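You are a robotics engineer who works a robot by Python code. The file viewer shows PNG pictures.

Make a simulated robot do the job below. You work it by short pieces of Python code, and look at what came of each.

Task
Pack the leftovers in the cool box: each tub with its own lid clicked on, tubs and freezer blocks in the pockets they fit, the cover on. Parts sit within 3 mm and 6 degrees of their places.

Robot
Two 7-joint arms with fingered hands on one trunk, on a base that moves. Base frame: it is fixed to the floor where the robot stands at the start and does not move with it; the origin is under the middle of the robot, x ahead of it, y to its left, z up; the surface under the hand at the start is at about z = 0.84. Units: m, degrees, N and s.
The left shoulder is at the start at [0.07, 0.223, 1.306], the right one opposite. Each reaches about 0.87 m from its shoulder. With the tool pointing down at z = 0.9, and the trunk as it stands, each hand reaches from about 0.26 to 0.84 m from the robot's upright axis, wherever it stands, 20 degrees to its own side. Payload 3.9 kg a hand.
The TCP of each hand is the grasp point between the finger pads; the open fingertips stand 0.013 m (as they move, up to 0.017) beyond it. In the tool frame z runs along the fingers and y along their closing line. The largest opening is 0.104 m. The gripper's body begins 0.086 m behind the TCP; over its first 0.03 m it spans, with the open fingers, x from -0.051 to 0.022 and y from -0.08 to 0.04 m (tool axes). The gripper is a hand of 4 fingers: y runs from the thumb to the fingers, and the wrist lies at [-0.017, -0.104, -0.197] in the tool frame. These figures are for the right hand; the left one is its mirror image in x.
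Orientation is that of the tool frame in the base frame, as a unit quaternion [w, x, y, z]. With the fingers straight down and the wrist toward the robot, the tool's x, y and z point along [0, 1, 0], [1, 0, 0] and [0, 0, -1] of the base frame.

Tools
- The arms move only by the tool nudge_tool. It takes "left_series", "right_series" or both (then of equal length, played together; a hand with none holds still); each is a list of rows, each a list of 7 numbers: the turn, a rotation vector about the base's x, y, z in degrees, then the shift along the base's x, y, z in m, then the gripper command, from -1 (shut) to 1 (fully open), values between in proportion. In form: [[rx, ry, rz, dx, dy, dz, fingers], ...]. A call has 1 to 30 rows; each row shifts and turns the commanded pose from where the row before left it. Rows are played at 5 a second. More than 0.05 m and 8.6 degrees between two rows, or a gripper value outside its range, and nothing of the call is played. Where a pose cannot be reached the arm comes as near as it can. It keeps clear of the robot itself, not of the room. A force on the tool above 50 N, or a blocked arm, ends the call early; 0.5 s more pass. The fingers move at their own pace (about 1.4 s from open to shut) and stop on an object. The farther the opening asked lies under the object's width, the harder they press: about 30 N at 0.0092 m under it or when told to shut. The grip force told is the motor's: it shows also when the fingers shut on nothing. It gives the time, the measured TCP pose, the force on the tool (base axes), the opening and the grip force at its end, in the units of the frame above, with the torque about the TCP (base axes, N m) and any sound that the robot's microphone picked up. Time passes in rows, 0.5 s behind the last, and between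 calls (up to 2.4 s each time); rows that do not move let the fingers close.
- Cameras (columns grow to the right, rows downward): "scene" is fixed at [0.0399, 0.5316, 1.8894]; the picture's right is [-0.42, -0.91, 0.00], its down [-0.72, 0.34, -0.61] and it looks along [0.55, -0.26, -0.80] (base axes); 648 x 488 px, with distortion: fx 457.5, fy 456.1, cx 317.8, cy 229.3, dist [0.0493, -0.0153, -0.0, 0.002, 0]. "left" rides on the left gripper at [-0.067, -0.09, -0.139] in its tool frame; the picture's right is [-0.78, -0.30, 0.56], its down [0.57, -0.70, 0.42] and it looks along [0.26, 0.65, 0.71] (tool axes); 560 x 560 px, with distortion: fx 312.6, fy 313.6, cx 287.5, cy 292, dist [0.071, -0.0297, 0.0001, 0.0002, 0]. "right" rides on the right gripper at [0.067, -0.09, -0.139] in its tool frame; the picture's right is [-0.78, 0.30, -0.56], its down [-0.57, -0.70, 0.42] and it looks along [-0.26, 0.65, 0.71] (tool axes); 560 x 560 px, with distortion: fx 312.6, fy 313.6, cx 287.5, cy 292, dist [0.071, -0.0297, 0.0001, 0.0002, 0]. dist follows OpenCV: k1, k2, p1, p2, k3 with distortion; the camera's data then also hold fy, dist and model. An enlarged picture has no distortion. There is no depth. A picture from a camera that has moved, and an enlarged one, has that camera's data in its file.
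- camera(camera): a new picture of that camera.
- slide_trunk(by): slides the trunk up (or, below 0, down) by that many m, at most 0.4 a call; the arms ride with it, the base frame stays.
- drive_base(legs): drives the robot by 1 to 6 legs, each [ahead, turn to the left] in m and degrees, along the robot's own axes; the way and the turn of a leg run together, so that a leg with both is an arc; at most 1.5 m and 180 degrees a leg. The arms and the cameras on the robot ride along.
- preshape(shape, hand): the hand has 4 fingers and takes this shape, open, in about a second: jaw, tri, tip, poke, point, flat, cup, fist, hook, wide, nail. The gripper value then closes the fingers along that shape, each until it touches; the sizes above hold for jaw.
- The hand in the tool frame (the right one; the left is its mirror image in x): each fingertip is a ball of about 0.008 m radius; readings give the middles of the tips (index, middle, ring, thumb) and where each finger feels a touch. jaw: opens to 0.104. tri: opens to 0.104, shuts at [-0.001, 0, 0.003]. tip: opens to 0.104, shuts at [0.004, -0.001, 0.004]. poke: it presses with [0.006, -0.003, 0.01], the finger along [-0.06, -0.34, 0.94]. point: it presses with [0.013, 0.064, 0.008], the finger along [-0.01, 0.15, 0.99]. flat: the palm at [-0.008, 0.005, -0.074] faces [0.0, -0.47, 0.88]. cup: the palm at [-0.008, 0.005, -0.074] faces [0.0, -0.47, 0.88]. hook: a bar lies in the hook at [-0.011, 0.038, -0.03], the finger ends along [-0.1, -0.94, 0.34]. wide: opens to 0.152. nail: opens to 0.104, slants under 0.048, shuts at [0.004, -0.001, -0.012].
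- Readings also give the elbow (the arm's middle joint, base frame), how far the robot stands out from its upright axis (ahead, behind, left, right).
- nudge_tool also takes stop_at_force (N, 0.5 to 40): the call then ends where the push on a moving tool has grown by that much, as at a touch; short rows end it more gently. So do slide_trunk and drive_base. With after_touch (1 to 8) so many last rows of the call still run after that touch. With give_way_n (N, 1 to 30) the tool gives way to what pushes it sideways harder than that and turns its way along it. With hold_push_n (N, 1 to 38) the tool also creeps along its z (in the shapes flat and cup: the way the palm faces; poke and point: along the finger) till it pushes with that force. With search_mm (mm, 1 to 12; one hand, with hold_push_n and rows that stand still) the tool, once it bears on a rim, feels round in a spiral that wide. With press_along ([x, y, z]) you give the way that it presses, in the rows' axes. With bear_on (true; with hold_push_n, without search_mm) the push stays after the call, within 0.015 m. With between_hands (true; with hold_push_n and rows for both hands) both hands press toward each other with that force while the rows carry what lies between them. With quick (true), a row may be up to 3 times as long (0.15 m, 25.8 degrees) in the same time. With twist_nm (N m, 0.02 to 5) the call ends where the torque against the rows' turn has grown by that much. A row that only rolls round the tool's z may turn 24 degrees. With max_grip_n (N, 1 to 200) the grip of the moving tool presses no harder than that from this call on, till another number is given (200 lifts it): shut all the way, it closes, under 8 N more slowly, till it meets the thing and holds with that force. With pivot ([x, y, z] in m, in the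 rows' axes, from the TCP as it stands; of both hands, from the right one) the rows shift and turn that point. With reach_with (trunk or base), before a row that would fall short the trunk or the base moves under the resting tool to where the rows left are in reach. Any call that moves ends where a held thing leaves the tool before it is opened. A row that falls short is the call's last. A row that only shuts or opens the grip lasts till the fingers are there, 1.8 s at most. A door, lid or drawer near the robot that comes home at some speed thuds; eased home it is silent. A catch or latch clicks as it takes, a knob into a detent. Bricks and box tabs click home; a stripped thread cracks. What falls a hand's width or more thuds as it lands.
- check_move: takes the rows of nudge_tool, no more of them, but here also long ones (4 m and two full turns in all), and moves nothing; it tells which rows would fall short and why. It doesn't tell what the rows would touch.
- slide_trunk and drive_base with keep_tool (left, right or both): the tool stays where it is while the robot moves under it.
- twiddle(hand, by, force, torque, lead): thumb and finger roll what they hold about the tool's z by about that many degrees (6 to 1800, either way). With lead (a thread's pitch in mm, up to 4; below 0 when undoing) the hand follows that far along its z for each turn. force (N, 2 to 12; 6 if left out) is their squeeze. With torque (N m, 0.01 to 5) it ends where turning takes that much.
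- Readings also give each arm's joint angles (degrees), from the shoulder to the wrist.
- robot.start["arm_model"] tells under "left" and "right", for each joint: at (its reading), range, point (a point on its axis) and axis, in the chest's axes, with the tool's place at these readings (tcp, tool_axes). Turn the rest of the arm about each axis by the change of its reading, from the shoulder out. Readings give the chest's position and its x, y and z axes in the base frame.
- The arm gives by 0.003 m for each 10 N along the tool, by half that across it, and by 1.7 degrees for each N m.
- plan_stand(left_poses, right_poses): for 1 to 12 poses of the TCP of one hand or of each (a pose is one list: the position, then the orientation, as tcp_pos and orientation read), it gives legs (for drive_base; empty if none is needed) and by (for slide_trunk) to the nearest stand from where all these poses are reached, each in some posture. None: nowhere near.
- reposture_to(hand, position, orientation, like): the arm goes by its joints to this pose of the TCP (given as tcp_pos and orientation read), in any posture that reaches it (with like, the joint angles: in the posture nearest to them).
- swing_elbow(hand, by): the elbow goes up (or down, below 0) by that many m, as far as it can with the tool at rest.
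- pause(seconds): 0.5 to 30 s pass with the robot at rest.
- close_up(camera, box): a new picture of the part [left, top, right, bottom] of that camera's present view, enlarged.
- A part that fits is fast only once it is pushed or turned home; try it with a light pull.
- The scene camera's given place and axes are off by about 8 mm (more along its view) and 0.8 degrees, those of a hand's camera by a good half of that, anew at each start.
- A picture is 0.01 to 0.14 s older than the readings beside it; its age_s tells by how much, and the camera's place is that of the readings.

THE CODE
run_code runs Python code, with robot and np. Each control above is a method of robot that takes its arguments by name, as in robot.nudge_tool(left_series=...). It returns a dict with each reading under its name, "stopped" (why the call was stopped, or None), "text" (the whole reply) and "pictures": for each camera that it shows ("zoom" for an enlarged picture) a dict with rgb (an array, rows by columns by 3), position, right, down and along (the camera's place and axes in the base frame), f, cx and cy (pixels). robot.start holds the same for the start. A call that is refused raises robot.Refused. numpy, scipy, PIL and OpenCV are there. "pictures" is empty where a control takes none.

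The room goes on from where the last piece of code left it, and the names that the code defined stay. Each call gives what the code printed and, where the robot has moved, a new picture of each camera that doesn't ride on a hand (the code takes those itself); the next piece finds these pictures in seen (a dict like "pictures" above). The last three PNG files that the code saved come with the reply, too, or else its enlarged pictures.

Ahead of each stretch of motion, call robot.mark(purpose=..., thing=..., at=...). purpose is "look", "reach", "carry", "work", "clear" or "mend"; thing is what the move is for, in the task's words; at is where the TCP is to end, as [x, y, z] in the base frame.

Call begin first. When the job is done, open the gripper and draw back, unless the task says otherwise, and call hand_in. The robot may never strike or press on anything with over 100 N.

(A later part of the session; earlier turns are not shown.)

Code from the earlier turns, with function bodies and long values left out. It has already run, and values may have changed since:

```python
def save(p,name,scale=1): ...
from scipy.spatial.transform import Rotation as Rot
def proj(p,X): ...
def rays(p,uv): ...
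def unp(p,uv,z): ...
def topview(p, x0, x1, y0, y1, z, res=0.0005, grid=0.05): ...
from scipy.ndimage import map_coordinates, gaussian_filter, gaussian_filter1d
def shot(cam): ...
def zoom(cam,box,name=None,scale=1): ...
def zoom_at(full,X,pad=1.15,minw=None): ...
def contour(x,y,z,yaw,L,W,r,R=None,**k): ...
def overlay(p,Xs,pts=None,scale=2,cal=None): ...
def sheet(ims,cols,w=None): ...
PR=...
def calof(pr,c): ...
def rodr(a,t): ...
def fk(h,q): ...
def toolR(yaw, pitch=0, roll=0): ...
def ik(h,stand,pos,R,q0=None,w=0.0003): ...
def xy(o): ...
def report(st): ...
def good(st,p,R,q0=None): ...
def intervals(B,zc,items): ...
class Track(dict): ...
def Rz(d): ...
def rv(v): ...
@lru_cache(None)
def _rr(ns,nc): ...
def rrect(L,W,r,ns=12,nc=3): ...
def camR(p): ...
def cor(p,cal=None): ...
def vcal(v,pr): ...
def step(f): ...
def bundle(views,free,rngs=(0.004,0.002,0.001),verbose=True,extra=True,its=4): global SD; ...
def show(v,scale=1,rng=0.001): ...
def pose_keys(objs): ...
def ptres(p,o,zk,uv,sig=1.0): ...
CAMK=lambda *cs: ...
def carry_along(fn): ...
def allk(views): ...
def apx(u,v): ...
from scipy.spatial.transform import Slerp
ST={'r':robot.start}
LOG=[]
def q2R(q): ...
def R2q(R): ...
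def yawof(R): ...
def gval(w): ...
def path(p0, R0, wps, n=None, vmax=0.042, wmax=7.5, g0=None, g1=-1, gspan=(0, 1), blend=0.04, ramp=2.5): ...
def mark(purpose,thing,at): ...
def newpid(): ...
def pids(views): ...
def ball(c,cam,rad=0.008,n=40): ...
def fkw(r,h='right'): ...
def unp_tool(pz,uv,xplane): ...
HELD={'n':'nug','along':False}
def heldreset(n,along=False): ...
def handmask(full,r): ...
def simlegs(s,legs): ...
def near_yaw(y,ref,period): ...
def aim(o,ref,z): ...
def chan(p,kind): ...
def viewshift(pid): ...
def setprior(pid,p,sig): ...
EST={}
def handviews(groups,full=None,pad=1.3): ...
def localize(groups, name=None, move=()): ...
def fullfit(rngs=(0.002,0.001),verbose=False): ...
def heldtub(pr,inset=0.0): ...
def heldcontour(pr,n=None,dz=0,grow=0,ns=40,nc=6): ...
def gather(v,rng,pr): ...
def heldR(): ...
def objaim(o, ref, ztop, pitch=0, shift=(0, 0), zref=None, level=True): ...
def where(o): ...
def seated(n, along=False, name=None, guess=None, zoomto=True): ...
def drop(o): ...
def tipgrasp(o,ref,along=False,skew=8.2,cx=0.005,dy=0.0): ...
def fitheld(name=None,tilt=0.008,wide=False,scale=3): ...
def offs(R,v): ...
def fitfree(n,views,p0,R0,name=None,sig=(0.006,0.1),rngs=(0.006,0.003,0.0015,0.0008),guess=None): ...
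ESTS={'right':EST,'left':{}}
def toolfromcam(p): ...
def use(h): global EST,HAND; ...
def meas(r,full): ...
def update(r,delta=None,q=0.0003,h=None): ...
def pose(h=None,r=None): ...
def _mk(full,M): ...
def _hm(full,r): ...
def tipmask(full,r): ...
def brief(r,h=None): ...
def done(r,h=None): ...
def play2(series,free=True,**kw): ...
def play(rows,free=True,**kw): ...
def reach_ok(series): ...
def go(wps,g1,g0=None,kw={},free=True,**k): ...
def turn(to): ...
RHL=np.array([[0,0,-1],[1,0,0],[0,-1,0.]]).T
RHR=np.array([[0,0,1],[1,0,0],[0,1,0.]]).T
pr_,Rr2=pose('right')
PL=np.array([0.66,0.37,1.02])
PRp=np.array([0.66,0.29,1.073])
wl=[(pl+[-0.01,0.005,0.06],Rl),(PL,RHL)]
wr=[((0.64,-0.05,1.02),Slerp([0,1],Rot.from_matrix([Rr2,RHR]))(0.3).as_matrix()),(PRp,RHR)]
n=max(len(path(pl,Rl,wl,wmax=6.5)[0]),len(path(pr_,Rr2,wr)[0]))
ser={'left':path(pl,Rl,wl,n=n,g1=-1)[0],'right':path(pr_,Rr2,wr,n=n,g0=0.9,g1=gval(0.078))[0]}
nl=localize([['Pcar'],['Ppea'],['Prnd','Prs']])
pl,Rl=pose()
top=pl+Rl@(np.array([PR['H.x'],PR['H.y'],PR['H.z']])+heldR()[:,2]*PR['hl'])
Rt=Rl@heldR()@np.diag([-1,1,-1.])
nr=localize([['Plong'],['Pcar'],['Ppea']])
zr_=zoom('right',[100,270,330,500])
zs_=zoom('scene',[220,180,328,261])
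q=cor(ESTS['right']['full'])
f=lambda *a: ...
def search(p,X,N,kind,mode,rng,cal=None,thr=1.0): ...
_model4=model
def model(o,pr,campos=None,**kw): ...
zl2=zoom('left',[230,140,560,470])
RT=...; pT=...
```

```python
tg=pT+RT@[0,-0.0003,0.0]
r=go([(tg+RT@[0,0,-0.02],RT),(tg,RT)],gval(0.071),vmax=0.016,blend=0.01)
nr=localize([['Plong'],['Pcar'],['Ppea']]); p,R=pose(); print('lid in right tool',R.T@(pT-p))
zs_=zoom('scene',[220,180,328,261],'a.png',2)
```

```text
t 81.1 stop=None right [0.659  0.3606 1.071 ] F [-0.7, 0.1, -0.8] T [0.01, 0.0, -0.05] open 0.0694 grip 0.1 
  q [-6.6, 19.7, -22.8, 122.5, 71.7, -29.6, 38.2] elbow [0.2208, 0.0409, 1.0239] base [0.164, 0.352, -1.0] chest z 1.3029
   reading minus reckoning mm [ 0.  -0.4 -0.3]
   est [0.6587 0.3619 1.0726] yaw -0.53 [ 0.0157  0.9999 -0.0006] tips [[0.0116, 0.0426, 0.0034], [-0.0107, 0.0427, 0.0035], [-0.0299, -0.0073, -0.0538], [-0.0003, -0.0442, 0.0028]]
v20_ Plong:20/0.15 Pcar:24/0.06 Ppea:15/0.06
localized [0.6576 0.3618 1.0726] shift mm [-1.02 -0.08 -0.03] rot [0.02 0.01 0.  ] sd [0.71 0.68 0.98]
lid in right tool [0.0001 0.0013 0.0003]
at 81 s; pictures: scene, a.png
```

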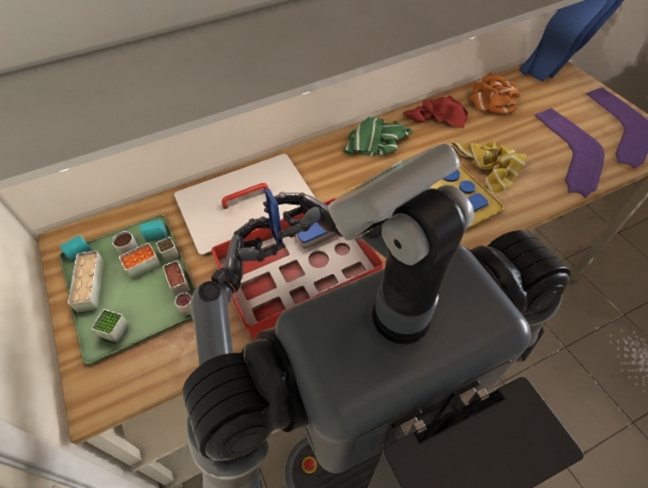

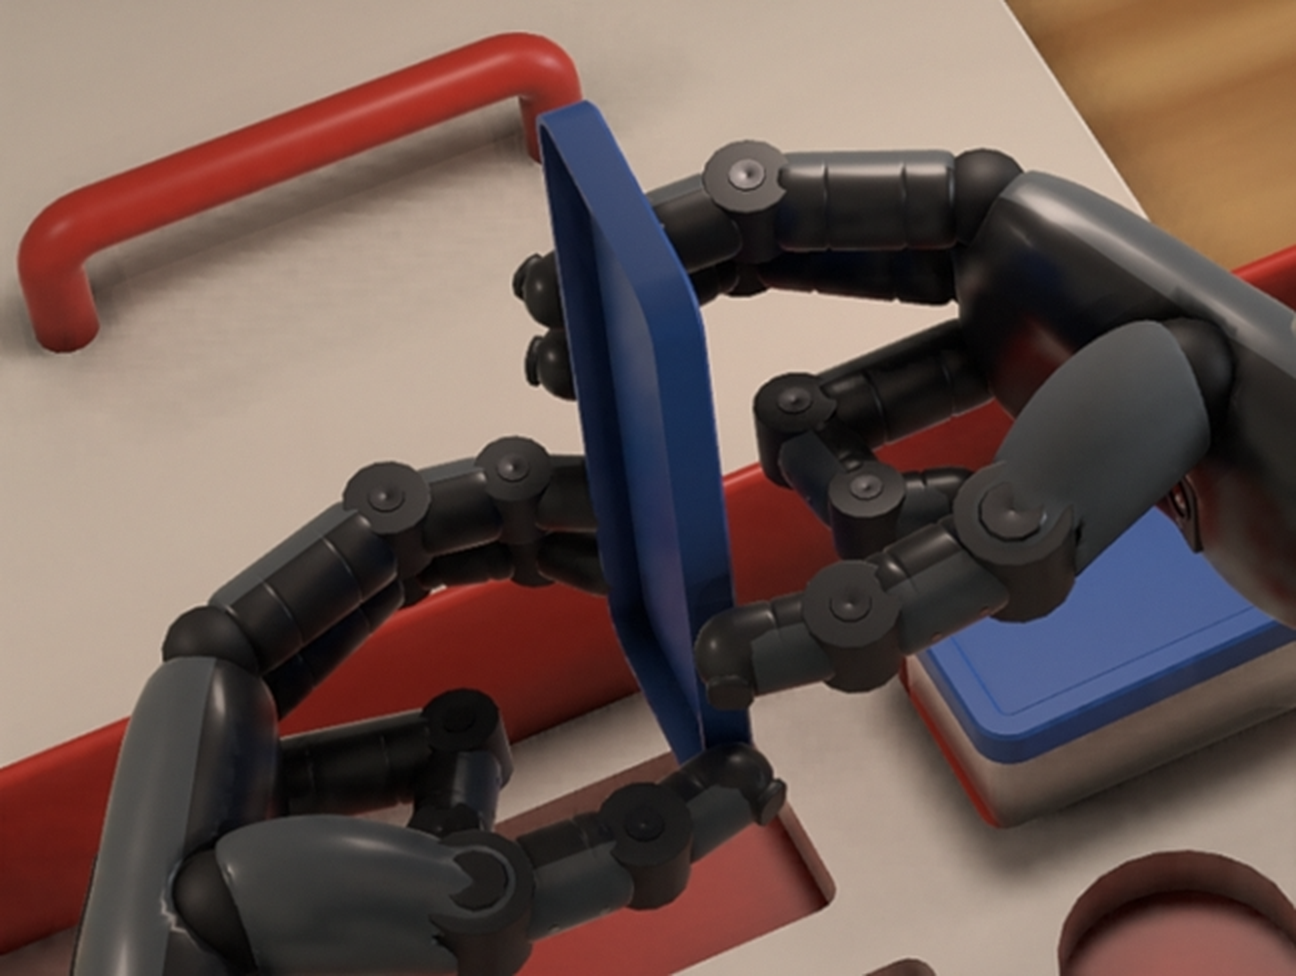

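```python
r=play([[0,0,0,0,0,0,-1]]*4,max_grip_n=20); brief(r,'left')
zs_=zoom('scene',[220,180,328,261],'a.png',2)
```

```text
t 82.8 stop=None right [0.6592 0.3604 1.0711] F [-0.1, 0.5, 0.5] T [0.0, 0.0, 0.02] open 0.0517 grip 19.6 
  q [-6.6, 19.7, -22.8, 122.5, 71.7, -29.6, 38.2] elbow [0.2208, 0.0409, 1.0239] base [0.164, 0.352, -1.0] chest z 1.3029
   right_mean force : [0.26, -0.11, 0.24]
   right_touch : [[0.0101, 0.0304, 0.0036], [-0.011, 0.0299, 0.0046], None, [-0.0001, -0.0299, 0.0027]]
   reading minus reckoning mm [ 1.2 -0.3 -0. ]
   est [0.658  0.3617 1.0726] yaw -0.54 [ 0.0158  0.9999 -0.0002] tips [[0.0097, 0.0348, 0.0039], [-0.0108, 0.0354, 0.0034], [-0.0302, -0.0076, -0.0623], [0.0003, -0.0346, 0.003]]
t 82.8 stop=None left [0.6609 0.3691 1.0182] F [0.5, 0.0, -0.2] T [0.0, -0.02, -0.03] open 0.0525 grip 14.9 
  q [-11.1, 12.4, -11.2, 114.9, 87.7, -41.5, 17.1] elbow [0.2091, 0.6302, 1.0175] base [0.164, 0.352, -1.0] chest z 1.3029
   left_mean force : [-0.38, 0.14, -0.28]
   left_touch : [[-0.01, 0.028, 0.0043], [0.0111, 0.0278, 0.0037], None, [0.0009, -0.0313, 0.002]]
at 83 s; pictures: scene, a.png
```

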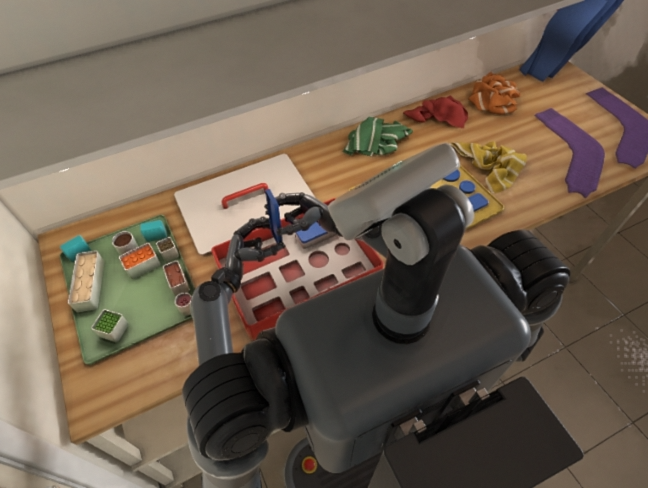

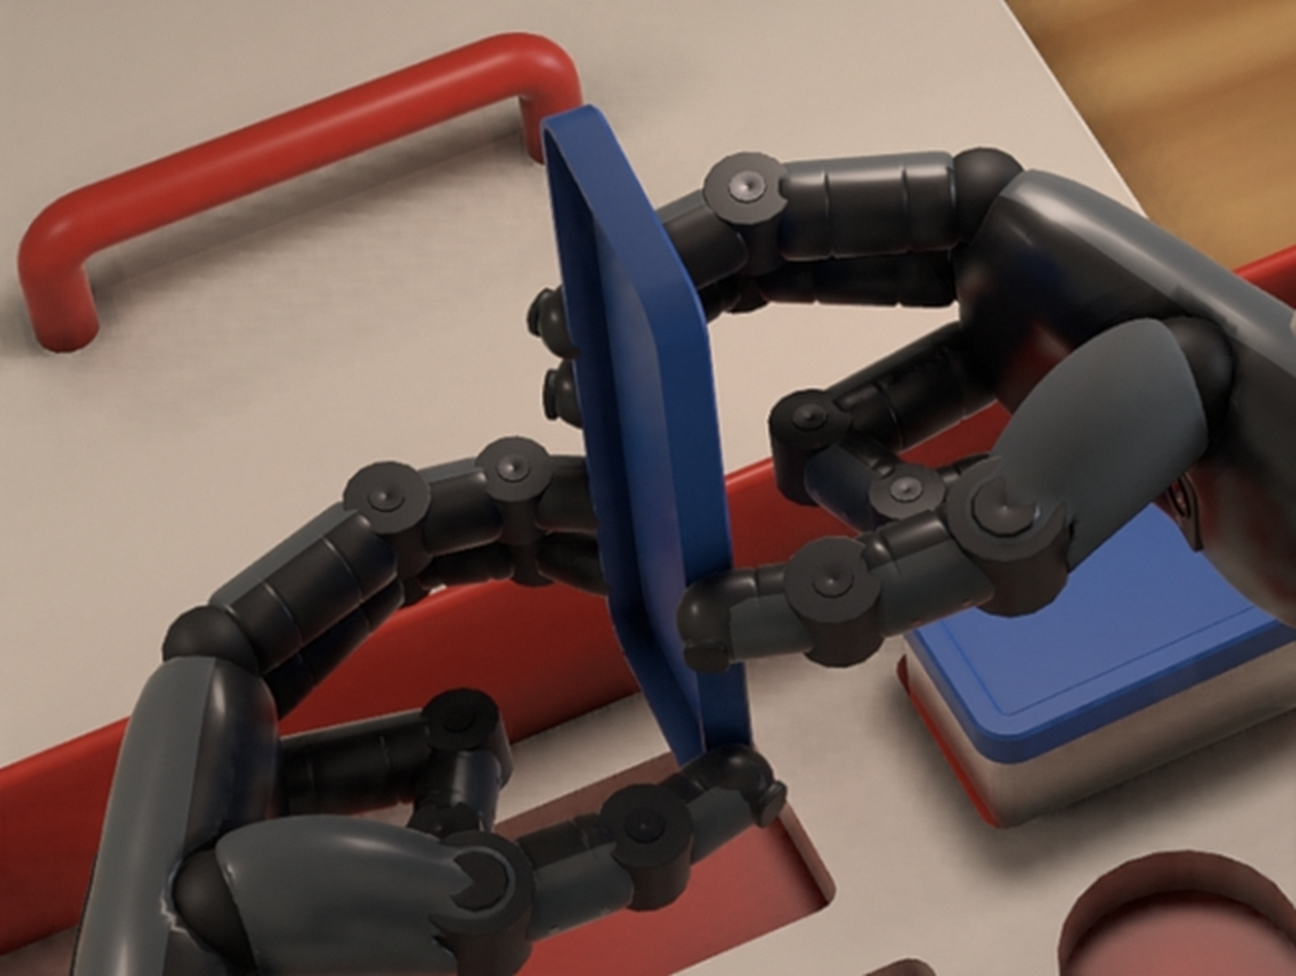

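```python
import inspect
print(ST['r']['text'])
print({k:round(float(v),4) for k,v in PR.items() if not k[0].islower() or len(k)<6})
s=robot.camera(camera='scene')['pictures']['scene']
from PIL import Image
Image.fromarray(s['rgb']).resize((1296,976),Image.LANCZOS).save('scene.png')
```

```text
time: 82.8
left_tcp_pos: [0.6609, 0.3691, 1.0182]
left_orientation: [0.501, 0.503, 0.495, -0.501]
left_force: [0.5, 0.0, -0.2]
left_mean force: [-0.38, 0.14, -0.28]
left_wrist_torque: [0.0, -0.02, -0.03]
left_opening: 0.0525
left_finger_force: 14.9
left_shape: tri
left_fingertips: [[-0.0089, 0.0345, 0.0036], [0.011, 0.0328, 0.0045], [0.0297, -0.0043, -0.0637], [0.0001, -0.0375, 0.003]]
left_touch: [[-0.01, 0.028, 0.0043], [0.0111, 0.0278, 0.0037], -, [0.0009, -0.0313, 0.002]]
left_joint angles: [-11.1, 12.4, -11.2, 114.9, 87.7, -41.5, 17.1]
left_elbow: [0.2091, 0.6302, 1.0175]
right_tcp_pos: [0.6592, 0.3604, 1.0711]
right_orientation: [-0.496, 0.503, 0.497, 0.505]
right_force: [-0.1, 0.5, 0.5]
right_mean force: [0.26, -0.11, 0.24]
right_wrist_torque: [0.0, 0.0, 0.02]
right_opening: 0.0517
right_finger_force: 19.6
right_shape: tri
right_fingertips: [[0.0097, 0.0348, 0.0039], [-0.0108, 0.0354, 0.0034], [-0.0302, -0.0076, -0.0623], [0.0003, -0.0346, 0.003]]
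right_touch: [[0.0101, 0.0304, 0.0036], [-0.011, 0.0299, 0.0046], -, [-0.0001, -0.0299, 0.0027]]
right_joint angles: [-6.6, 19.7, -22.8, 122.5, 71.7, -29.6, 38.2]
right_elbow: [0.2208, 0.0409, 1.0239]
right joints allow a turn about the tool's z of: [140.0, 0.0]
trunk travel left (down, up): [-0.755, 0.185]
robot x, y, heading: [0.164, 0.352, -1.0]
stands out: [0.561, 0.235, 0.339, 0.379]
chest position: [0.1666, 0.3507, 1.3029]
chest axes: [[0.9999, -0.0144, -0.0001], [0.0144, 0.9999, 0.0], [0.0001, 0.0, 1.0]]
{'zt': 0.8951, 'zl': 0.8544, 'zp': 0.8606, 'hl': 0.0097, 'dl': 0.003, 'dp': 0.0013, 'rt': 0.0055, 'rl': 0.0094, 'rp': 0.0062, 'W1': 0.0532, 'W2': 0.0402, 'Llong': 0.1504, 'Lnug': 0.1103, 'Lcar': 0.0823, 'Lbean': 0.0753, 'Lb': 0.0583, 'Wb': 0.0304, 'pyaw': 91.6088, 'Tlong.x': 0.841, 'Tlong.y': 0.8286, 'Tlong.a': -15.8834, 'Tnug.x': 0.7004, 'Tnug.y': 0.7, 'Tnug.a': 14.4881, 'Tcar.x': 0.8424, 'Tcar.y': 0.6937, 'Tcar.a': 98.1673, 'Tpea.x': 0.687, 'Tpea.y': 0.7976, 'Tpea.a': 47.1068, 'Trnd.x': 0.9151, 'Trnd.y': 0.7181, 'Trnd.a': 0.0, 'Trs.x': 0.6639, 'Trs.y': 0.6213, 'Trs.a': 0.0, 'Tbean.x': 0.7464, 'Tbean.y': 0.6221, 'Tbean.a': 1.0179, 'Toli.x': 0.8456, 'Toli.y': 0.6181, 'Toli.a': 6.1127, 'Llong.x': 0.7542, 'Llong.y': -0.15, 'Llong.a': 3.709, 'Lnug.x': 0.6256, 'Lnug.y': -0.0317, 'Lnug.a': 50.4101, 'Lcar.x': 0.7783, 'Lcar.y': -0.0348, 'Lcar.a': -44.0893, 'Lpea.x': 0.6266, 'Lpea.y': -0.144, 'Lpea.a': 7.1243, 'Lbean.x': 0.6287, 'Lbean.y': -0.2278, 'Lbean.a': 93.3255, 'Lrs.x': 0.6891, 'Lrs.y': -0.2512, 'Lrs.a': 0.0, 'Lrnd.x': 0.7567, 'Lrnd.y': -0.2373, 'Lrnd.a': 0.0, 'Loli.x': 0.8218, 'Loli.y': -0.2404, 'Loli.a': 1.4592, 'Plong.x': 0.7174, 'Plong.y': 0.4041, 'Plong.a': 0.0, 'Pnug.x': 0.722, 'Pnug.y': 0.234, 'Pnug.a': 0.0, 'Pcar.x': 0.6403, 'Pcar.y': 0.4388, 'Pcar.a': 0.0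, 'Ppea.x': 0.643, 'Ppea.y': 0.3439, 'Ppea.a': 0.0, 'Prnd.x': 0.6452, 'Prnd.y': 0.2649, 'Prnd.a': 0.0, 'Prs.x': 0.6471, 'Prs.y': 0.1928, 'Prs.a': 0.0, 'Pbean.x': 0.5673, 'Pbean.y': 0.44, 'Pbean.a': 0.0, 'Poli.x': 0.5696, 'Poli.y': 0.3549, 'Poli.a': 0.0, 'Pb1.x': 0.5717, 'Pb1.y': 0.2789, 'Pb1.a': 0.0, 'Pb2.x': 0.5739, 'Pb2.y': 0.1968, 'Pb2.a': 0.0, 'left0': 0.0057, 'left1': 0.0058, 'left2': 0.006, 'left3': 0.0004, 'left4': 0.0022, 'left5': 0.0114, 'box.x': 0.6445, 'box.y': 0.3269, 'Li': 0.3599, 'Wi': 0.2439, 'ri': 0.006, 'tw': 0.0063, 'zr': 0.9163, 'z0': 0.8466, 'C.x': 0.9327, 'C.y': 0.3645, 'C.a': 91.0439, 'zc': 0.8565, 'Lc': 0.3706, 'Wc': 0.2557, 'rc': 0.012, 'K1.x': 0.9226, 'K1.y': 0.6379, 'K1.a': 79.5369, 'K2.x': 0.956, 'K2.y': 0.8396, 'K2.a': 107.8951, 'zk': 0.9, 'rk': 0.005, 'v1_0': -0.001, 'v1_1': -0.0001, 'v1_2': 0.0001, 'v1_3': -0.0002, 'v1_4': -0.0004, 'v1_5': -0.0007, 'v2_0': -0.0003, 'v2_1': 0.0004, 'v2_2': 0.0007, 'v2_3': -0.0, 'v2_4': 0.0004, 'v2_5': 0.0004, 'v3_0': 0.0004, 'v3_1': 0.0001, 'v3_2': -0.0005, 'v3_3': 0.0, 'v3_4': 0.0002, 'v3_5': -0.0006, 'H.x': 0.0042, 'H.y': -0.0008, 'H.z': 0.002, 'H.a': -8.3427, 'H.rx': 0.0, 'H.ry': 0.0, 'v4_0': 0.0002, 'v4_1': 0.0002, 'v4_2': 0.0, 'v4_3': 0.0003, 'v4_4': 0.0004, 'v4_5': -0.0001, 'v5_0': 0.0008, 'v5_1': -0.0005, 'v5_2': -0.0003, 'v5_3': -0.0004, 'v5_4': 0.001, 'v5_5': -0.0004, 'v6_0': 0.0002, 'v6_1': 0.0, 'v6_2': -0.0002, 'v6_3': 0.0001, 'v6_4': 0.0024, 'v6_5': -0.0004, 'v7_0': -0.0007, 'v7_1': -0.0, 'v7_2': 0.0001, 'v7_3': 0.001, 'v7_4': -0.0001, 'v7_5': 0.0004, 'v8_0': 0.0005, 'v8_1': -0.0003, 'v8_2': 0.0001, 'v8_3': 0.0002, 'v8_4': 0.0002, 'v8_5': -0.0005, 'ht': 0.0545, 'ib': 0.0006, 'zb': 0.846, 'hb': 0.0066, 'v9_0': 0.0001, 'v9_1': -0.0, 'v9_2': -0.0001, 'v9_3': -0.0009, 'v9_4': -0.0002, 'v9_5': -0.0009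, 'v10_0': -0.0, 'v10_1': 0.0001, 'v10_2': 0.0007, 'v10_3': -0.001, 'v10_4': -0.0007, 'v10_5': -0.0009, 'v11_0': 0.0001, 'v11_1': -0.0001, 'v11_2': 0.0003, 'v11_3': -0.0002, 'v11_4': -0.001, 'v11_5': -0.0, 'v12_0': 0.0003, 'v12_1': 0.0002, 'v12_2': -0.0005, 'v12_3': -0.0005, 'v12_4': 0.0021, 'v12_5': -0.0003, 'v13_0': -0.0006, 'v13_1': 0.0002, 'v13_2': 0.0002, 'v13_3': -0.0005, 'v13_4': 0.0015, 'v13_5': -0.0005, 'v14_0': -0.0004, 'v14_1': 0.0007, 'v14_2': 0.0003, 'v14_3': -0.0013, 'v14_4': 0.0004, 'v14_5': 0.0007, 'v15_0': -0.0008, 'v15_1': 0.0003, 'v15_2': 0.0011, 'v15_3': 0.0012, 'v15_4': 0.0006, 'v15_5': -0.0005, 'v16_0': -0.0006, 'v16_1': -0.0007, 'v16_2': 0.0, 'v16_3': 0.0011, 'v16_4': -0.0005, 'v16_5': -0.0013, 'v17_0': 0.0006, 'v17_1': 0.0002, 'v17_2': 0.0003, 'v17_3': 0.0009, 'v17_4': -0.0002, 'v17_5': -0.0009, 'v18_0': -0.0009, 'v18_1': 0.0, 'v18_2': 0.0007, 'v18_3': 0.0015, 'v18_4': -0.0007, 'v18_5': -0.0001, 'v19_0': -0.0001, 'v19_1': -0.0001, 'v19_2': -0.0001, 'v19_3': -0.0006, 'v19_4': 0.0017, 'v19_5': 0.0001, 'v20_0': 0.0003, 'v20_1': 0.0001, 'v20_2': 0.0, 'v20_3': -0.0003, 'v20_4': 0.0013, 'v20_5': 0.0001}
at 83 s; pictures: scene.png
```

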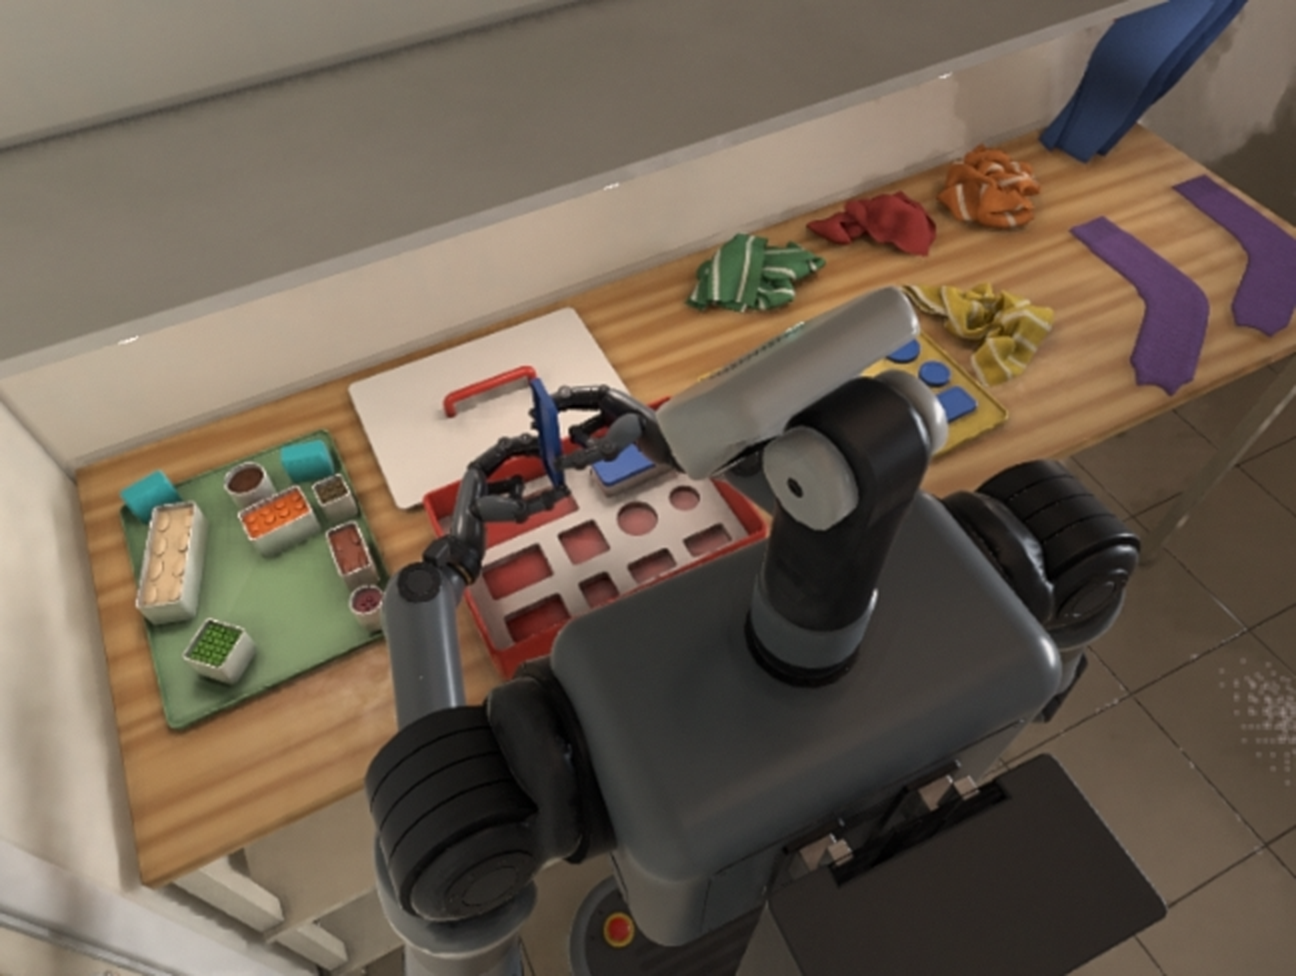

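```python
for i,r in enumerate(LOG):
    for h in ('right','left'):
        if r[h+'_shape']=='tri' and (h=='right' and i<20 or h=='left' and i>24):
            print(i,h,r['time'],r[h+'_tcp_pos'],'op',r[h+'_opening'],r[h+'_finger_force'],[r[h+'_fingertips'][k] for k in (0,1,3)],r.get(h+'_touch'))
for i in range(24,37):
    r=LOG[i]; print(i,r['time'],r['left_tcp_pos'],r['left_joint angles'],r['left_elbow'],r['robot x, y, heading'],r['chest position'][2],np.round(q2R(r['left_orientation'])[:,2],2),round(yawof(q2R(r['left_orientation'])),1))
```

```text
0 right 0.9 [0.533, -0.4152, 1.1032] op 0.1039 0.1 [[0.0122, 0.0589, 0.0031], [-0.0109, 0.0602, 0.0037], [0.0, -0.0596, 0.0012]] None
1 right 4.6 [0.6217, -0.0373, 0.9155] op 0.0744 0.1 [[0.0108, 0.0456, 0.0046], [-0.0113, 0.0442, 0.0035], [-0.0002, -0.0437, 0.0034]] None
2 right 6.1 [0.6255, -0.0318, 0.8652] op 0.0723 0.0 [[0.0105, 0.043, 0.0045], [-0.0111, 0.043, 0.0041], [-0.0002, -0.0437, 0.0034]] None
3 right 8.2 [0.6262, -0.0339, 0.8572] op 0.0723 0.1 [[0.0105, 0.043, 0.0045], [-0.0111, 0.043, 0.0041], [-0.0002, -0.0437, 0.0034]] [None, [-0.0114, 0.0421, 0.0126], None, None]
4 right 9.3 [0.6265, -0.0335, 0.8571] op 0.0491 30.4 [[0.0098, 0.0346, 0.0041], [-0.0111, 0.0352, 0.0035], [0.0007, -0.0337, 0.0029]] [[0.0101, 0.0308, 0.004], [-0.0112, 0.0307, 0.0046], None, [0.0, -0.029, 0.0035]]
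5 right 11.8 [0.5637, -0.1513, 0.9804] op 0.0472 29.9 [[0.0098, 0.0346, 0.0041], [-0.0111, 0.0352, 0.0035], [-0.001, -0.0335, 0.0035]] [[0.0099, 0.0298, 0.0035], [-0.0113, 0.0301, 0.004], None, [-0.0007, -0.0294, 0.0029]]
6 right 18.9 [0.7223, 0.5305, 0.9811] op 0.0469 29.8 [[0.0098, 0.0346, 0.0041], [-0.0111, 0.0352, 0.0035], [0.0007, -0.0333, 0.0026]] [[0.01, 0.0307, 0.0042], [-0.0108, 0.0295, 0.0038], None, [-0.0001, -0.0286, 0.0029]]
7 right 22.0 [0.7078, 0.7049, 0.9381] op 0.0469 29.7 [[0.0098, 0.0346, 0.0041], [-0.0111, 0.0352, 0.0035], [0.0007, -0.0333, 0.0026]] [[0.0097, 0.0318, 0.0039], [-0.011, 0.0303, 0.0042], None, [0.0002, -0.029, 0.0034]]
8 right 23.3 [0.7011, 0.6965, 0.9094] op 0.0469 30.3 [[0.0098, 0.0346, 0.0041], [-0.0111, 0.0352, 0.0035], [0.0007, -0.0333, 0.0026]] [[0.0102, 0.0315, 0.0038], [-0.0113, 0.0302, 0.0042], None, [-0.0005, -0.0301, 0.0029]]
9 right 26.2 [0.6995, 0.6986, 0.9009] op 0.0469 30.1 [[0.0098, 0.0346, 0.0041], [-0.0111, 0.0352, 0.0035], [0.0007, -0.0333, 0.0026]] [[0.0099, 0.0307, 0.0042], [-0.0113, 0.0305, 0.0037], None, [0.0, -0.0298, 0.0029]]
10 right 27.6 [0.6993, 0.6992, 0.8978] op 0.0469 30.3 [[0.0095, 0.0347, 0.0037], [-0.0104, 0.0336, 0.0031], [-0.0002, -0.035, 0.0035]] [[0.0099, 0.0305, 0.0044], [-0.0109, 0.0302, 0.0029], None, [0.0002, -0.0303, 0.0029]]
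11 right 29.1 [0.7017, 0.6977, 0.9143] op 0.0468 29.9 [[0.0095, 0.0347, 0.0037], [-0.0114, 0.0341, 0.004], [-0.0007, -0.0348, 0.0025]] [[0.0096, 0.0297, 0.0038], [-0.0116, 0.03, 0.0044], None, [-0.0007, -0.0285, 0.0029]]
12 right 33.5 [0.7182, 0.2337, 0.9354] op 0.0468 29.9 [[0.0095, 0.0347, 0.0037], [-0.0114, 0.0341, 0.004], [-0.0004, -0.0351, 0.0029]] [[0.0091, 0.0299, 0.0033], [-0.0109, 0.0303, 0.0044], None, [-0.0011, -0.0292, 0.0032]]
13 right 34.8 [0.7178, 0.2311, 0.9215] op 0.0462 30.1 [[0.0095, 0.0347, 0.0037], [-0.0114, 0.0341, 0.004], [0.0006, -0.0352, 0.0031]] [[0.0106, 0.0302, 0.0039], [-0.0107, 0.0297, 0.004], None, [0.002, -0.0303, 0.0034]]
14 right 36.5 [0.7172, 0.2323, 0.912] op 0.0463 29.9 [[0.0095, 0.0347, 0.0037], [-0.0114, 0.0335, 0.0042], [0.0006, -0.0352, 0.0031]] [[0.0097, 0.0306, 0.0039], [-0.0114, 0.0288, 0.0026], None, [0.0015, -0.0303, 0.0032]]
15 right 37.4 [0.7131, 0.2316, 0.9123] op 0.0603 0.1 [[0.0099, 0.0383, 0.0035], [-0.0105, 0.0381, 0.0023], [0.0014, -0.0396, 0.0029]] None
16 right 38.9 [0.7098, 0.232, 0.9265] op 0.0352 1.2 [[0.0094, 0.0251, 0.0044], [-0.0108, 0.025, 0.0041], [0.0001, -0.0263, 0.0036]] None
17 right 40.5 [0.7199, 0.2326, 0.9098] op 0.0289 0.0 [[0.0089, 0.0226, 0.0036], [-0.0106, 0.0236, 0.0037], [0.0007, -0.0244, 0.0028]] [[0.0131, 0.023, 0.013], None, None, [-0.0039, -0.0273, 0.0124]]
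18 right 44.1 [0.755, -0.15, 0.9026] op 0.0707 0.2 [[0.0111, 0.042, 0.0042], [-0.0105, 0.0417, 0.0037], [-0.001, -0.0425, 0.0032]] None
28 left 62.8 [0.348, 0.6854, 0.6988] op 0.1041 0.0 [[-0.012, 0.0591, 0.0031], [0.0103, 0.0593, 0.0039], [0.0, -0.0599, 0.001]] None
29 left 67.2 [0.8035, 0.5645, 0.9299] op 0.0725 0.1 [[-0.0111, 0.0445, 0.0038], [0.012, 0.043, 0.0038], [0.0, -0.0458, 0.0033]] None
30 left 68.6 [0.8114, 0.5662, 0.8795] op 0.0695 0.1 [[-0.0113, 0.0428, 0.0046], [0.0107, 0.0426, 0.0037], [-0.0001, -0.0431, 0.0025]] None
31 left 70.1 [0.8123, 0.5637, 0.8675] op 0.0695 0.1 [[-0.0113, 0.0428, 0.0046], [0.0107, 0.0426, 0.0037], [-0.0001, -0.0431, 0.0025]] None
32 left 72.0 [0.8119, 0.5654, 0.868] op 0.0525 14.9 [[-0.0096, 0.0341, 0.0038], [0.0107, 0.0335, 0.0036], [-0.0001, -0.036, 0.003]] [[-0.0111, 0.0321, 0.0054], [0.0109, 0.0286, 0.0039], None, [0.0006, -0.0299, 0.0036]]
33 left 74.0 [0.8059, 0.5669, 0.9219] op 0.0521 15.3 [[-0.0089, 0.0345, 0.0036], [0.0107, 0.0335, 0.0036], [-0.0001, -0.037, 0.0032]] [[-0.0095, 0.0286, 0.0041], [0.0113, 0.0294, 0.0038], None, [-0.0001, -0.0309, 0.0027]]
34 left 79.1 [0.66, 0.3701, 1.0193] op 0.0518 15.1 [[-0.0089, 0.0345, 0.0036], [0.0107, 0.0335, 0.0036], [0.0011, -0.0354, 0.003]] [[-0.0096, 0.0291, 0.0048], [0.0114, 0.0293, 0.0042], None, [0.001, -0.0307, 0.0027]]
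35 left 81.1 [0.6608, 0.3692, 1.0182] op 0.0525 14.7 [[-0.0089, 0.0345, 0.0036], [0.011, 0.0328, 0.0045], [0.0001, -0.0375, 0.003]] [[-0.0102, 0.0289, 0.0033], [0.0101, 0.0277, 0.0042], None, [-0.0004, -0.0312, 0.0029]]
36 left 82.8 [0.6609, 0.3691, 1.0182] op 0.0525 14.9 [[-0.0089, 0.0345, 0.0036], [0.011, 0.0328, 0.0045], [0.0001, -0.0375, 0.003]] [[-0.01, 0.028, 0.0043], [0.0111, 0.0278, 0.0037], None, [0.0009, -0.0313, 0.002]]
24 55.2 [-0.0668, 0.6525, 0.7] [-56.1, 11.7, -3.9, 110.7, 30.4, -20.4, -24.1] [-0.1314, 0.3002, 1.1222] [0.1673, 0.3531, 65.5] 1.302 [-0. -0. -1.] 65.2
25 57.4 [-0.0669, 0.6513, 0.7001] [-56.1, 11.7, -3.9, 110.7, 30.4, -20.4, -24.1] [-0.1269, 0.3007, 1.1254] [0.1673, 0.3532, 65.4] 1.3017 [ 0.  0. -1.] 65.2
26 61.0 [0.3484, 0.6852, 0.6987] [-56.1, 11.6, -3.9, 110.6, 30.3, -20.3, -24.1] [-0.0017, 0.6018, 1.1276] [0.164, 0.352, -1.1] 1.3029 [ 0.  0. -1.] -1.0
27 61.9 [0.3479, 0.6854, 0.6988] [-56.1, 11.7, -3.9, 110.6, 30.4, -20.3, -24.1] [-0.0017, 0.6018, 1.1276] [0.164, 0.352, -1.0] 1.3029 [ 0.  0. -1.] -0.8
28 62.8 [0.348, 0.6854, 0.6988] [-56.1, 11.7, -3.9, 110.6, 30.4, -20.3, -24.1] [-0.0017, 0.6018, 1.1276] [0.164, 0.352, -1.0] 1.3029 [ 0.  0. -1.] -0.8
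29 67.2 [0.8035, 0.5645, 0.9299] [34.3, 36.9, -21.0, 75.7, 78.2, -75.2, -67.1] [0.429, 0.7149, 1.1295] [0.164, 0.352, -1.0] 1.3026 [ 0.11 -0.03 -0.99] -81.3
30 68.6 [0.8114, 0.5662, 0.8795] [35.4, 33.0, -22.1, 65.3, 78.4, -71.1, -75.2] [0.4397, 0.696, 1.1228] [0.164, 0.352, -1.0] 1.3026 [ 0.13 -0.04 -0.99] -81.0
31 70.1 [0.8123, 0.5637, 0.8675] [35.9, 31.9, -22.5, 62.7, 78.3, -70.0, -76.9] [0.4404, 0.6933, 1.1202] [0.164, 0.352, -1.0] 1.3026 [ 0.13 -0.04 -0.99] -81.0
32 72.0 [0.8119, 0.5654, 0.868] [35.8, 32.0, -22.3, 62.7, 78.5, -70.1, -77.0] [0.4422, 0.6919, 1.1204] [0.164, 0.352, -1.0] 1.3026 [ 0.13 -0.05 -0.99] -80.9
33 74.0 [0.8059, 0.5669, 0.9219] [33.8, 36.3, -20.2, 74.4, 78.4, -74.4, -69.1] [0.4287, 0.7118, 1.1259] [0.164, 0.352, -1.0] 1.3026 [ 0.13 -0.04 -0.99] -81.0
34 79.1 [0.66, 0.3701, 1.0193] [-11.1, 12.5, -11.1, 114.9, 87.7, -41.5, 17.2] [0.2091, 0.6302, 1.0175] [0.164, 0.352, -1.0] 1.3029 [-0.01 -1.    0.01] -0.7
35 81.1 [0.6608, 0.3692, 1.0182] [-11.1, 12.4, -11.2, 114.9, 87.6, -41.4, 17.2] [0.2091, 0.6302, 1.0175] [0.164, 0.352, -1.0] 1.3029 [-0.01 -1.    0.  ] -0.9
36 82.8 [0.6609, 0.3691, 1.0182] [-11.1, 12.4, -11.2, 114.9, 87.7, -41.5, 17.1] [0.2091, 0.6302, 1.0175] [0.164, 0.352, -1.0] 1.3029 [-0.01 -1.    0.  ] -0.9
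at 83 s; pictures: none, as the robot has not moved
```

```python
use('right'); heldreset('long'); HELD.update(tub=False,z=0.0003); PR['H.z']=0.0003
EST['full']=shot('right'); v=fitheld('held.png',tilt=0.03,wide=True,scale=2)
pl,Rl=pose('left'); pr_,Rr=pose('right')
hang=np.array([0.349,0.686,0.70])
print(np.round(Rl,2),np.round(toolR(0,0,-90),2))
wl=[(pl+[0,0.05,0],Rl),(np.array([0.55,0.60,1.01]),toolR(-25,0,-40)),(hang+[0.09,0.05,0.27],toolR(-45)),(hang+[0.015,0.04,0.17],toolR(-25)),(hang,toolR(-1))]
rl,ptsl=path(pl,Rl,wl,g1=gval(0.075),vmax=0.045,wmax=8)
print(len(rl))
wr=[(pr_+[0,-0.03,0],Rr),(np.array([0.72,0.10,0.99]),toolR(7))]
rr,ptsr=path(pr_,Rr,wr,n=len(rl)-2,g1=-1)
L=[[0,0,0,0,0,0,gval(0.075)]]*2+rl; R_=[[0,0,0,0,0,0,-1]]*4+rr
print(len(L),len(R_),np.abs(np.array(L)[:,:3]).max(),reach_ok({'left':L,'right':R_}))
print(ptsl.round(3))
```

```text
held (outline matched 188 mm): H.x=1.06(0.08) H.y=0.95(0.26) H.z=0.07(0.48) H.a=0.65(0.27) H.rx=-2.31(0.70) H.ry=1.24(0.49)
[[ 0.01  1.   -0.01]
 [-0.   -0.01 -1.  ]
 [-1.    0.01  0.  ]] [[ 0.  1.  0.]
 [ 0.  0. -1.]
 [-1.  0. -0.]]
23
25 25 7.103319880177679 True
[[0.661 0.372 1.021]
 [0.661 0.381 1.021]
 [0.66  0.407 1.021]
 [0.651 0.438 1.02 ]
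 [0.635 0.463 1.018]
 [0.619 0.489 1.017]
 [0.603 0.514 1.015]
 [0.588 0.54  1.014]
 [0.572 0.565 1.012]
 [0.556 0.59  1.01 ]
 [0.538 0.615 1.006]
 [0.518 0.639 0.998]
 [0.498 0.664 0.991]
 [0.478 0.688 0.984]
 [0.459 0.712 0.977]
 [0.438 0.732 0.966]
 [0.412 0.732 0.934]
 [0.386 0.729 0.899]
 [0.365 0.724 0.862]
 [0.359 0.714 0.819]
 [0.356 0.704 0.776]
 [0.352 0.694 0.735]
 [0.35  0.688 0.709]
 [0.349 0.686 0.7  ]]
at 83 s; pictures: scene, held.png
```

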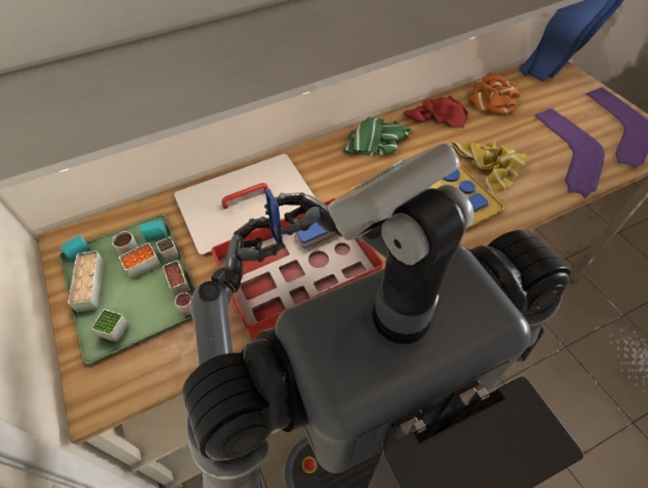

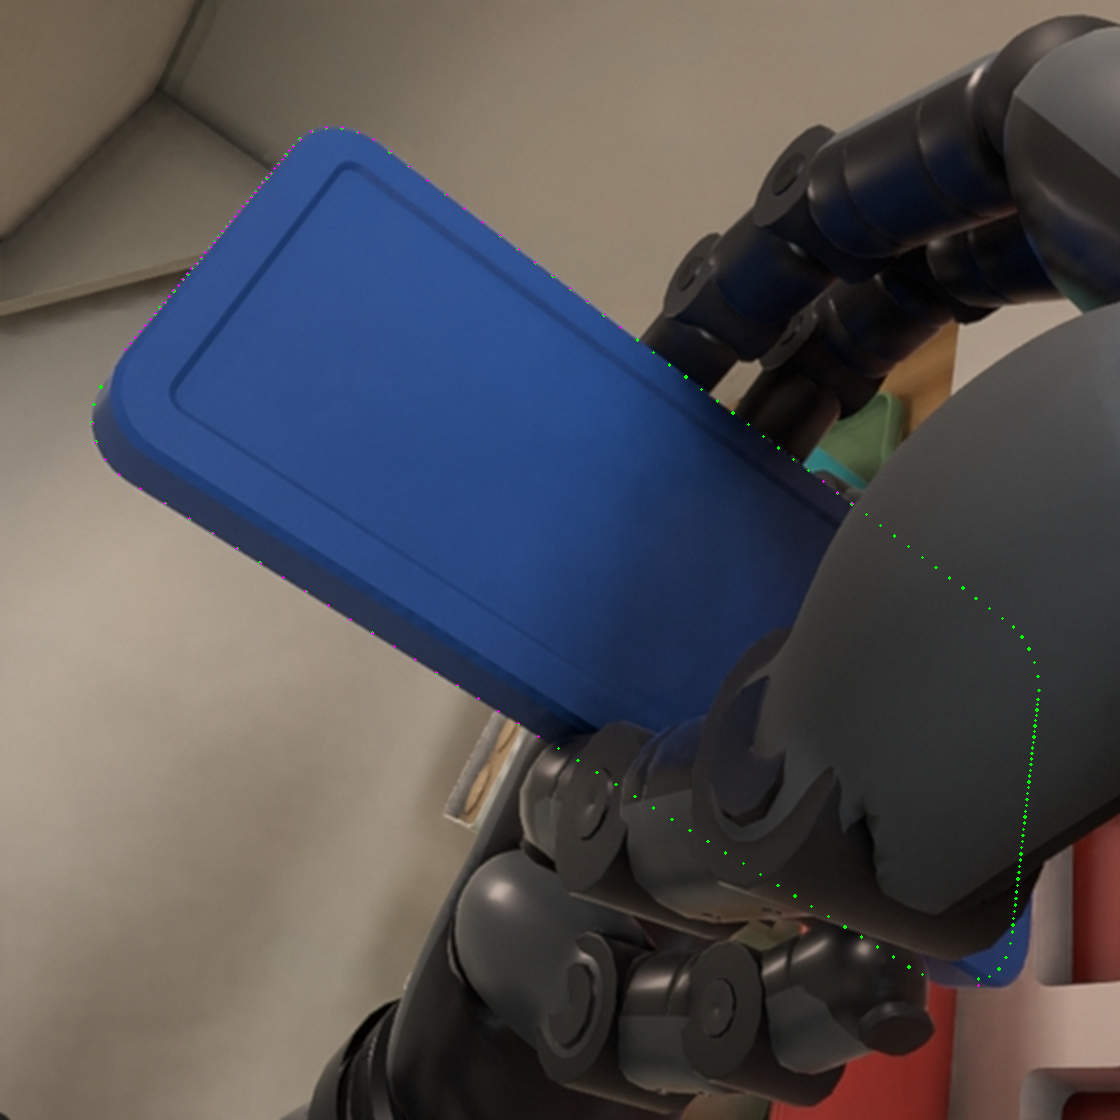

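```python
mark('mend','lid of the long tub',[0.72,0.10,0.99])
r=play2({'left':L,'right':R_},max_grip_n=200)
print(r['stands out'],r.get('right_touch'))
v=fitheld('held.png',tilt=0.03,wide=False,scale=2)
```

```text
t 89.2 stop=None left [0.3467 0.6826 0.6983] F [0.0, 0.7, -0.1] T [-0.01, 0.01, 0.02] open 0.0742 grip 0.1 
  q [-56.1, 9.4, -2.4, 110.8, 33.9, -21.6, -29.2] elbow [0.0007, 0.5901, 1.1248] base [0.164, 0.352, -1.0] chest z 1.3029
   reading minus reckoning mm [-1.9 -2.3 -2.1]
   est [0.3473 0.6839 0.6981] yaw -0.71 [ 0.0041 -0.0033 -1.    ] tips [[-0.0115, 0.045, 0.0037], [0.0108, 0.0448, 0.0031], [0.0294, -0.0066, -0.0545], [0.0007, -0.0461, 0.0029]]
t 89.2 stop=None right [0.7221 0.0988 0.9895] F [0.4, 0.4, -0.4] T [-0.01, 0.01, 0.01] open 0.0473 grip 29.7 
  q [13.8, 54.5, -27.5, 119.1, 32.3, -67.7, 39.1] elbow [0.3188, -0.1019, 1.1348] base [0.164, 0.352, -1.0] chest z 1.3029
   right_touch : [[0.0097, 0.0298, 0.0042], [-0.0105, 0.0295, 0.0041], None, [0.0, -0.0298, 0.0032]]
   reading minus reckoning mm [1.7 0.2 0.3]
   est [0.7213 0.1002 0.9903] yaw 6.72 [-0.0007 -0.0029 -1.    ] tips [[0.0097, 0.0348, 0.0039], [-0.0109, 0.0339, 0.0035], [-0.0298, -0.0047, -0.0655], [0.0003, -0.0346, 0.003]]
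[0.63, 0.238, 0.4, 0.527] [[0.0097, 0.0298, 0.0042], [-0.0105, 0.0295, 0.0041], None, [0.0, -0.0298, 0.0032]]
held (outline matched 159 mm): H.x=1.28(0.11) H.y=1.02(0.24) H.z=0.04(0.47) H.a=1.08(0.27) H.rx=-2.36(0.72) H.ry=0.34(0.56)
at 89 s; pictures: scene, held.png
```

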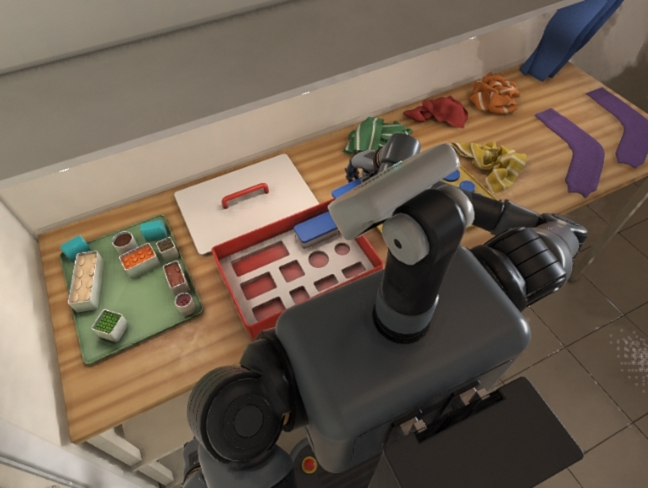

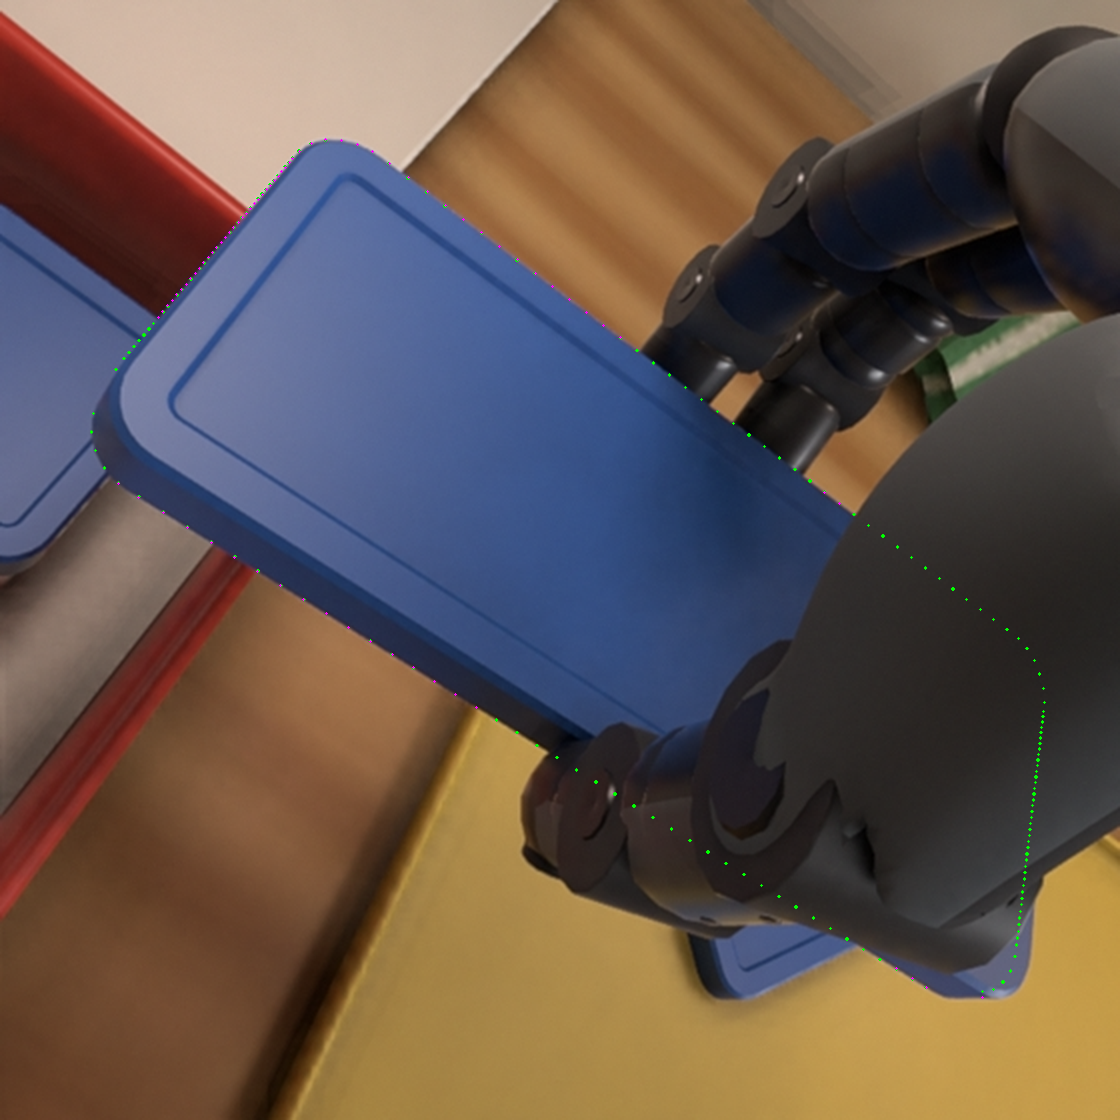

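```python
p,R=objaim('Tlong',74,0.94,zref=PR['zt'],level=False)
mark('carry','lid of the long tub',[p[0],p[1],0.8975])
r=turn(66)
hov=p+R@[-0.007,0.003,0]
r=go([(hov+[-0.03,-0.015,0.04],R),(hov,R)],-1)
print(r['stands out'])
save(EST['full'],'hand.png',2)
```

```text
t 92.4 stop=None right [0.6139 0.763  0.9892] F [0.1, -0.3, 0.3] T [-0.01, -0.01, 0.0] open 0.047 grip 29.6 
  q [13.7, 54.4, -27.5, 119.1, 32.2, -67.7, 39.1] elbow [0.6392, 0.3147, 1.1352] base [0.1679, 0.3443, 66.2] chest z 1.3029
   right_touch : [[0.01, 0.0299, 0.0042], [-0.0114, 0.0301, 0.0031], None, [0.0003, -0.0293, 0.0023]]
   est right [0.6141 0.7648 0.9895] yaw 73.86
   est left [-0.0711  0.6467  0.6978] yaw 66.31
t 94.6 stop=None right [0.8492 0.828  0.9384] F [-0.2, 0.3, -0.1] T [0.0, -0.01, 0.01] open 0.0468 grip 30.2 
  q [39.7, 47.4, -28.5, 58.4, 60.8, -50.0, -5.7] elbow [0.6418, 0.4335, 1.1711] base [0.1679, 0.3443, 66.1] chest z 1.3029
   right_touch : [[0.0098, 0.0296, 0.0034], [-0.0111, 0.0302, 0.004], None, [-0.0003, -0.0287, 0.0025]]
   reading minus reckoning mm [-1.2  1.4 -0.4]
   est [0.8486 0.8295 0.9397] yaw 74.85 [-0.0017  0.0022 -1.    ] tips [[0.0097, 0.0348, 0.0039], [-0.0109, 0.0339, 0.0035], [-0.0298, -0.0047, -0.0655], [-0.0005, -0.0346, 0.0021]]
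[0.784, 0.238, 0.401, 0.501]
at 95 s; pictures: scene, hand.png
```

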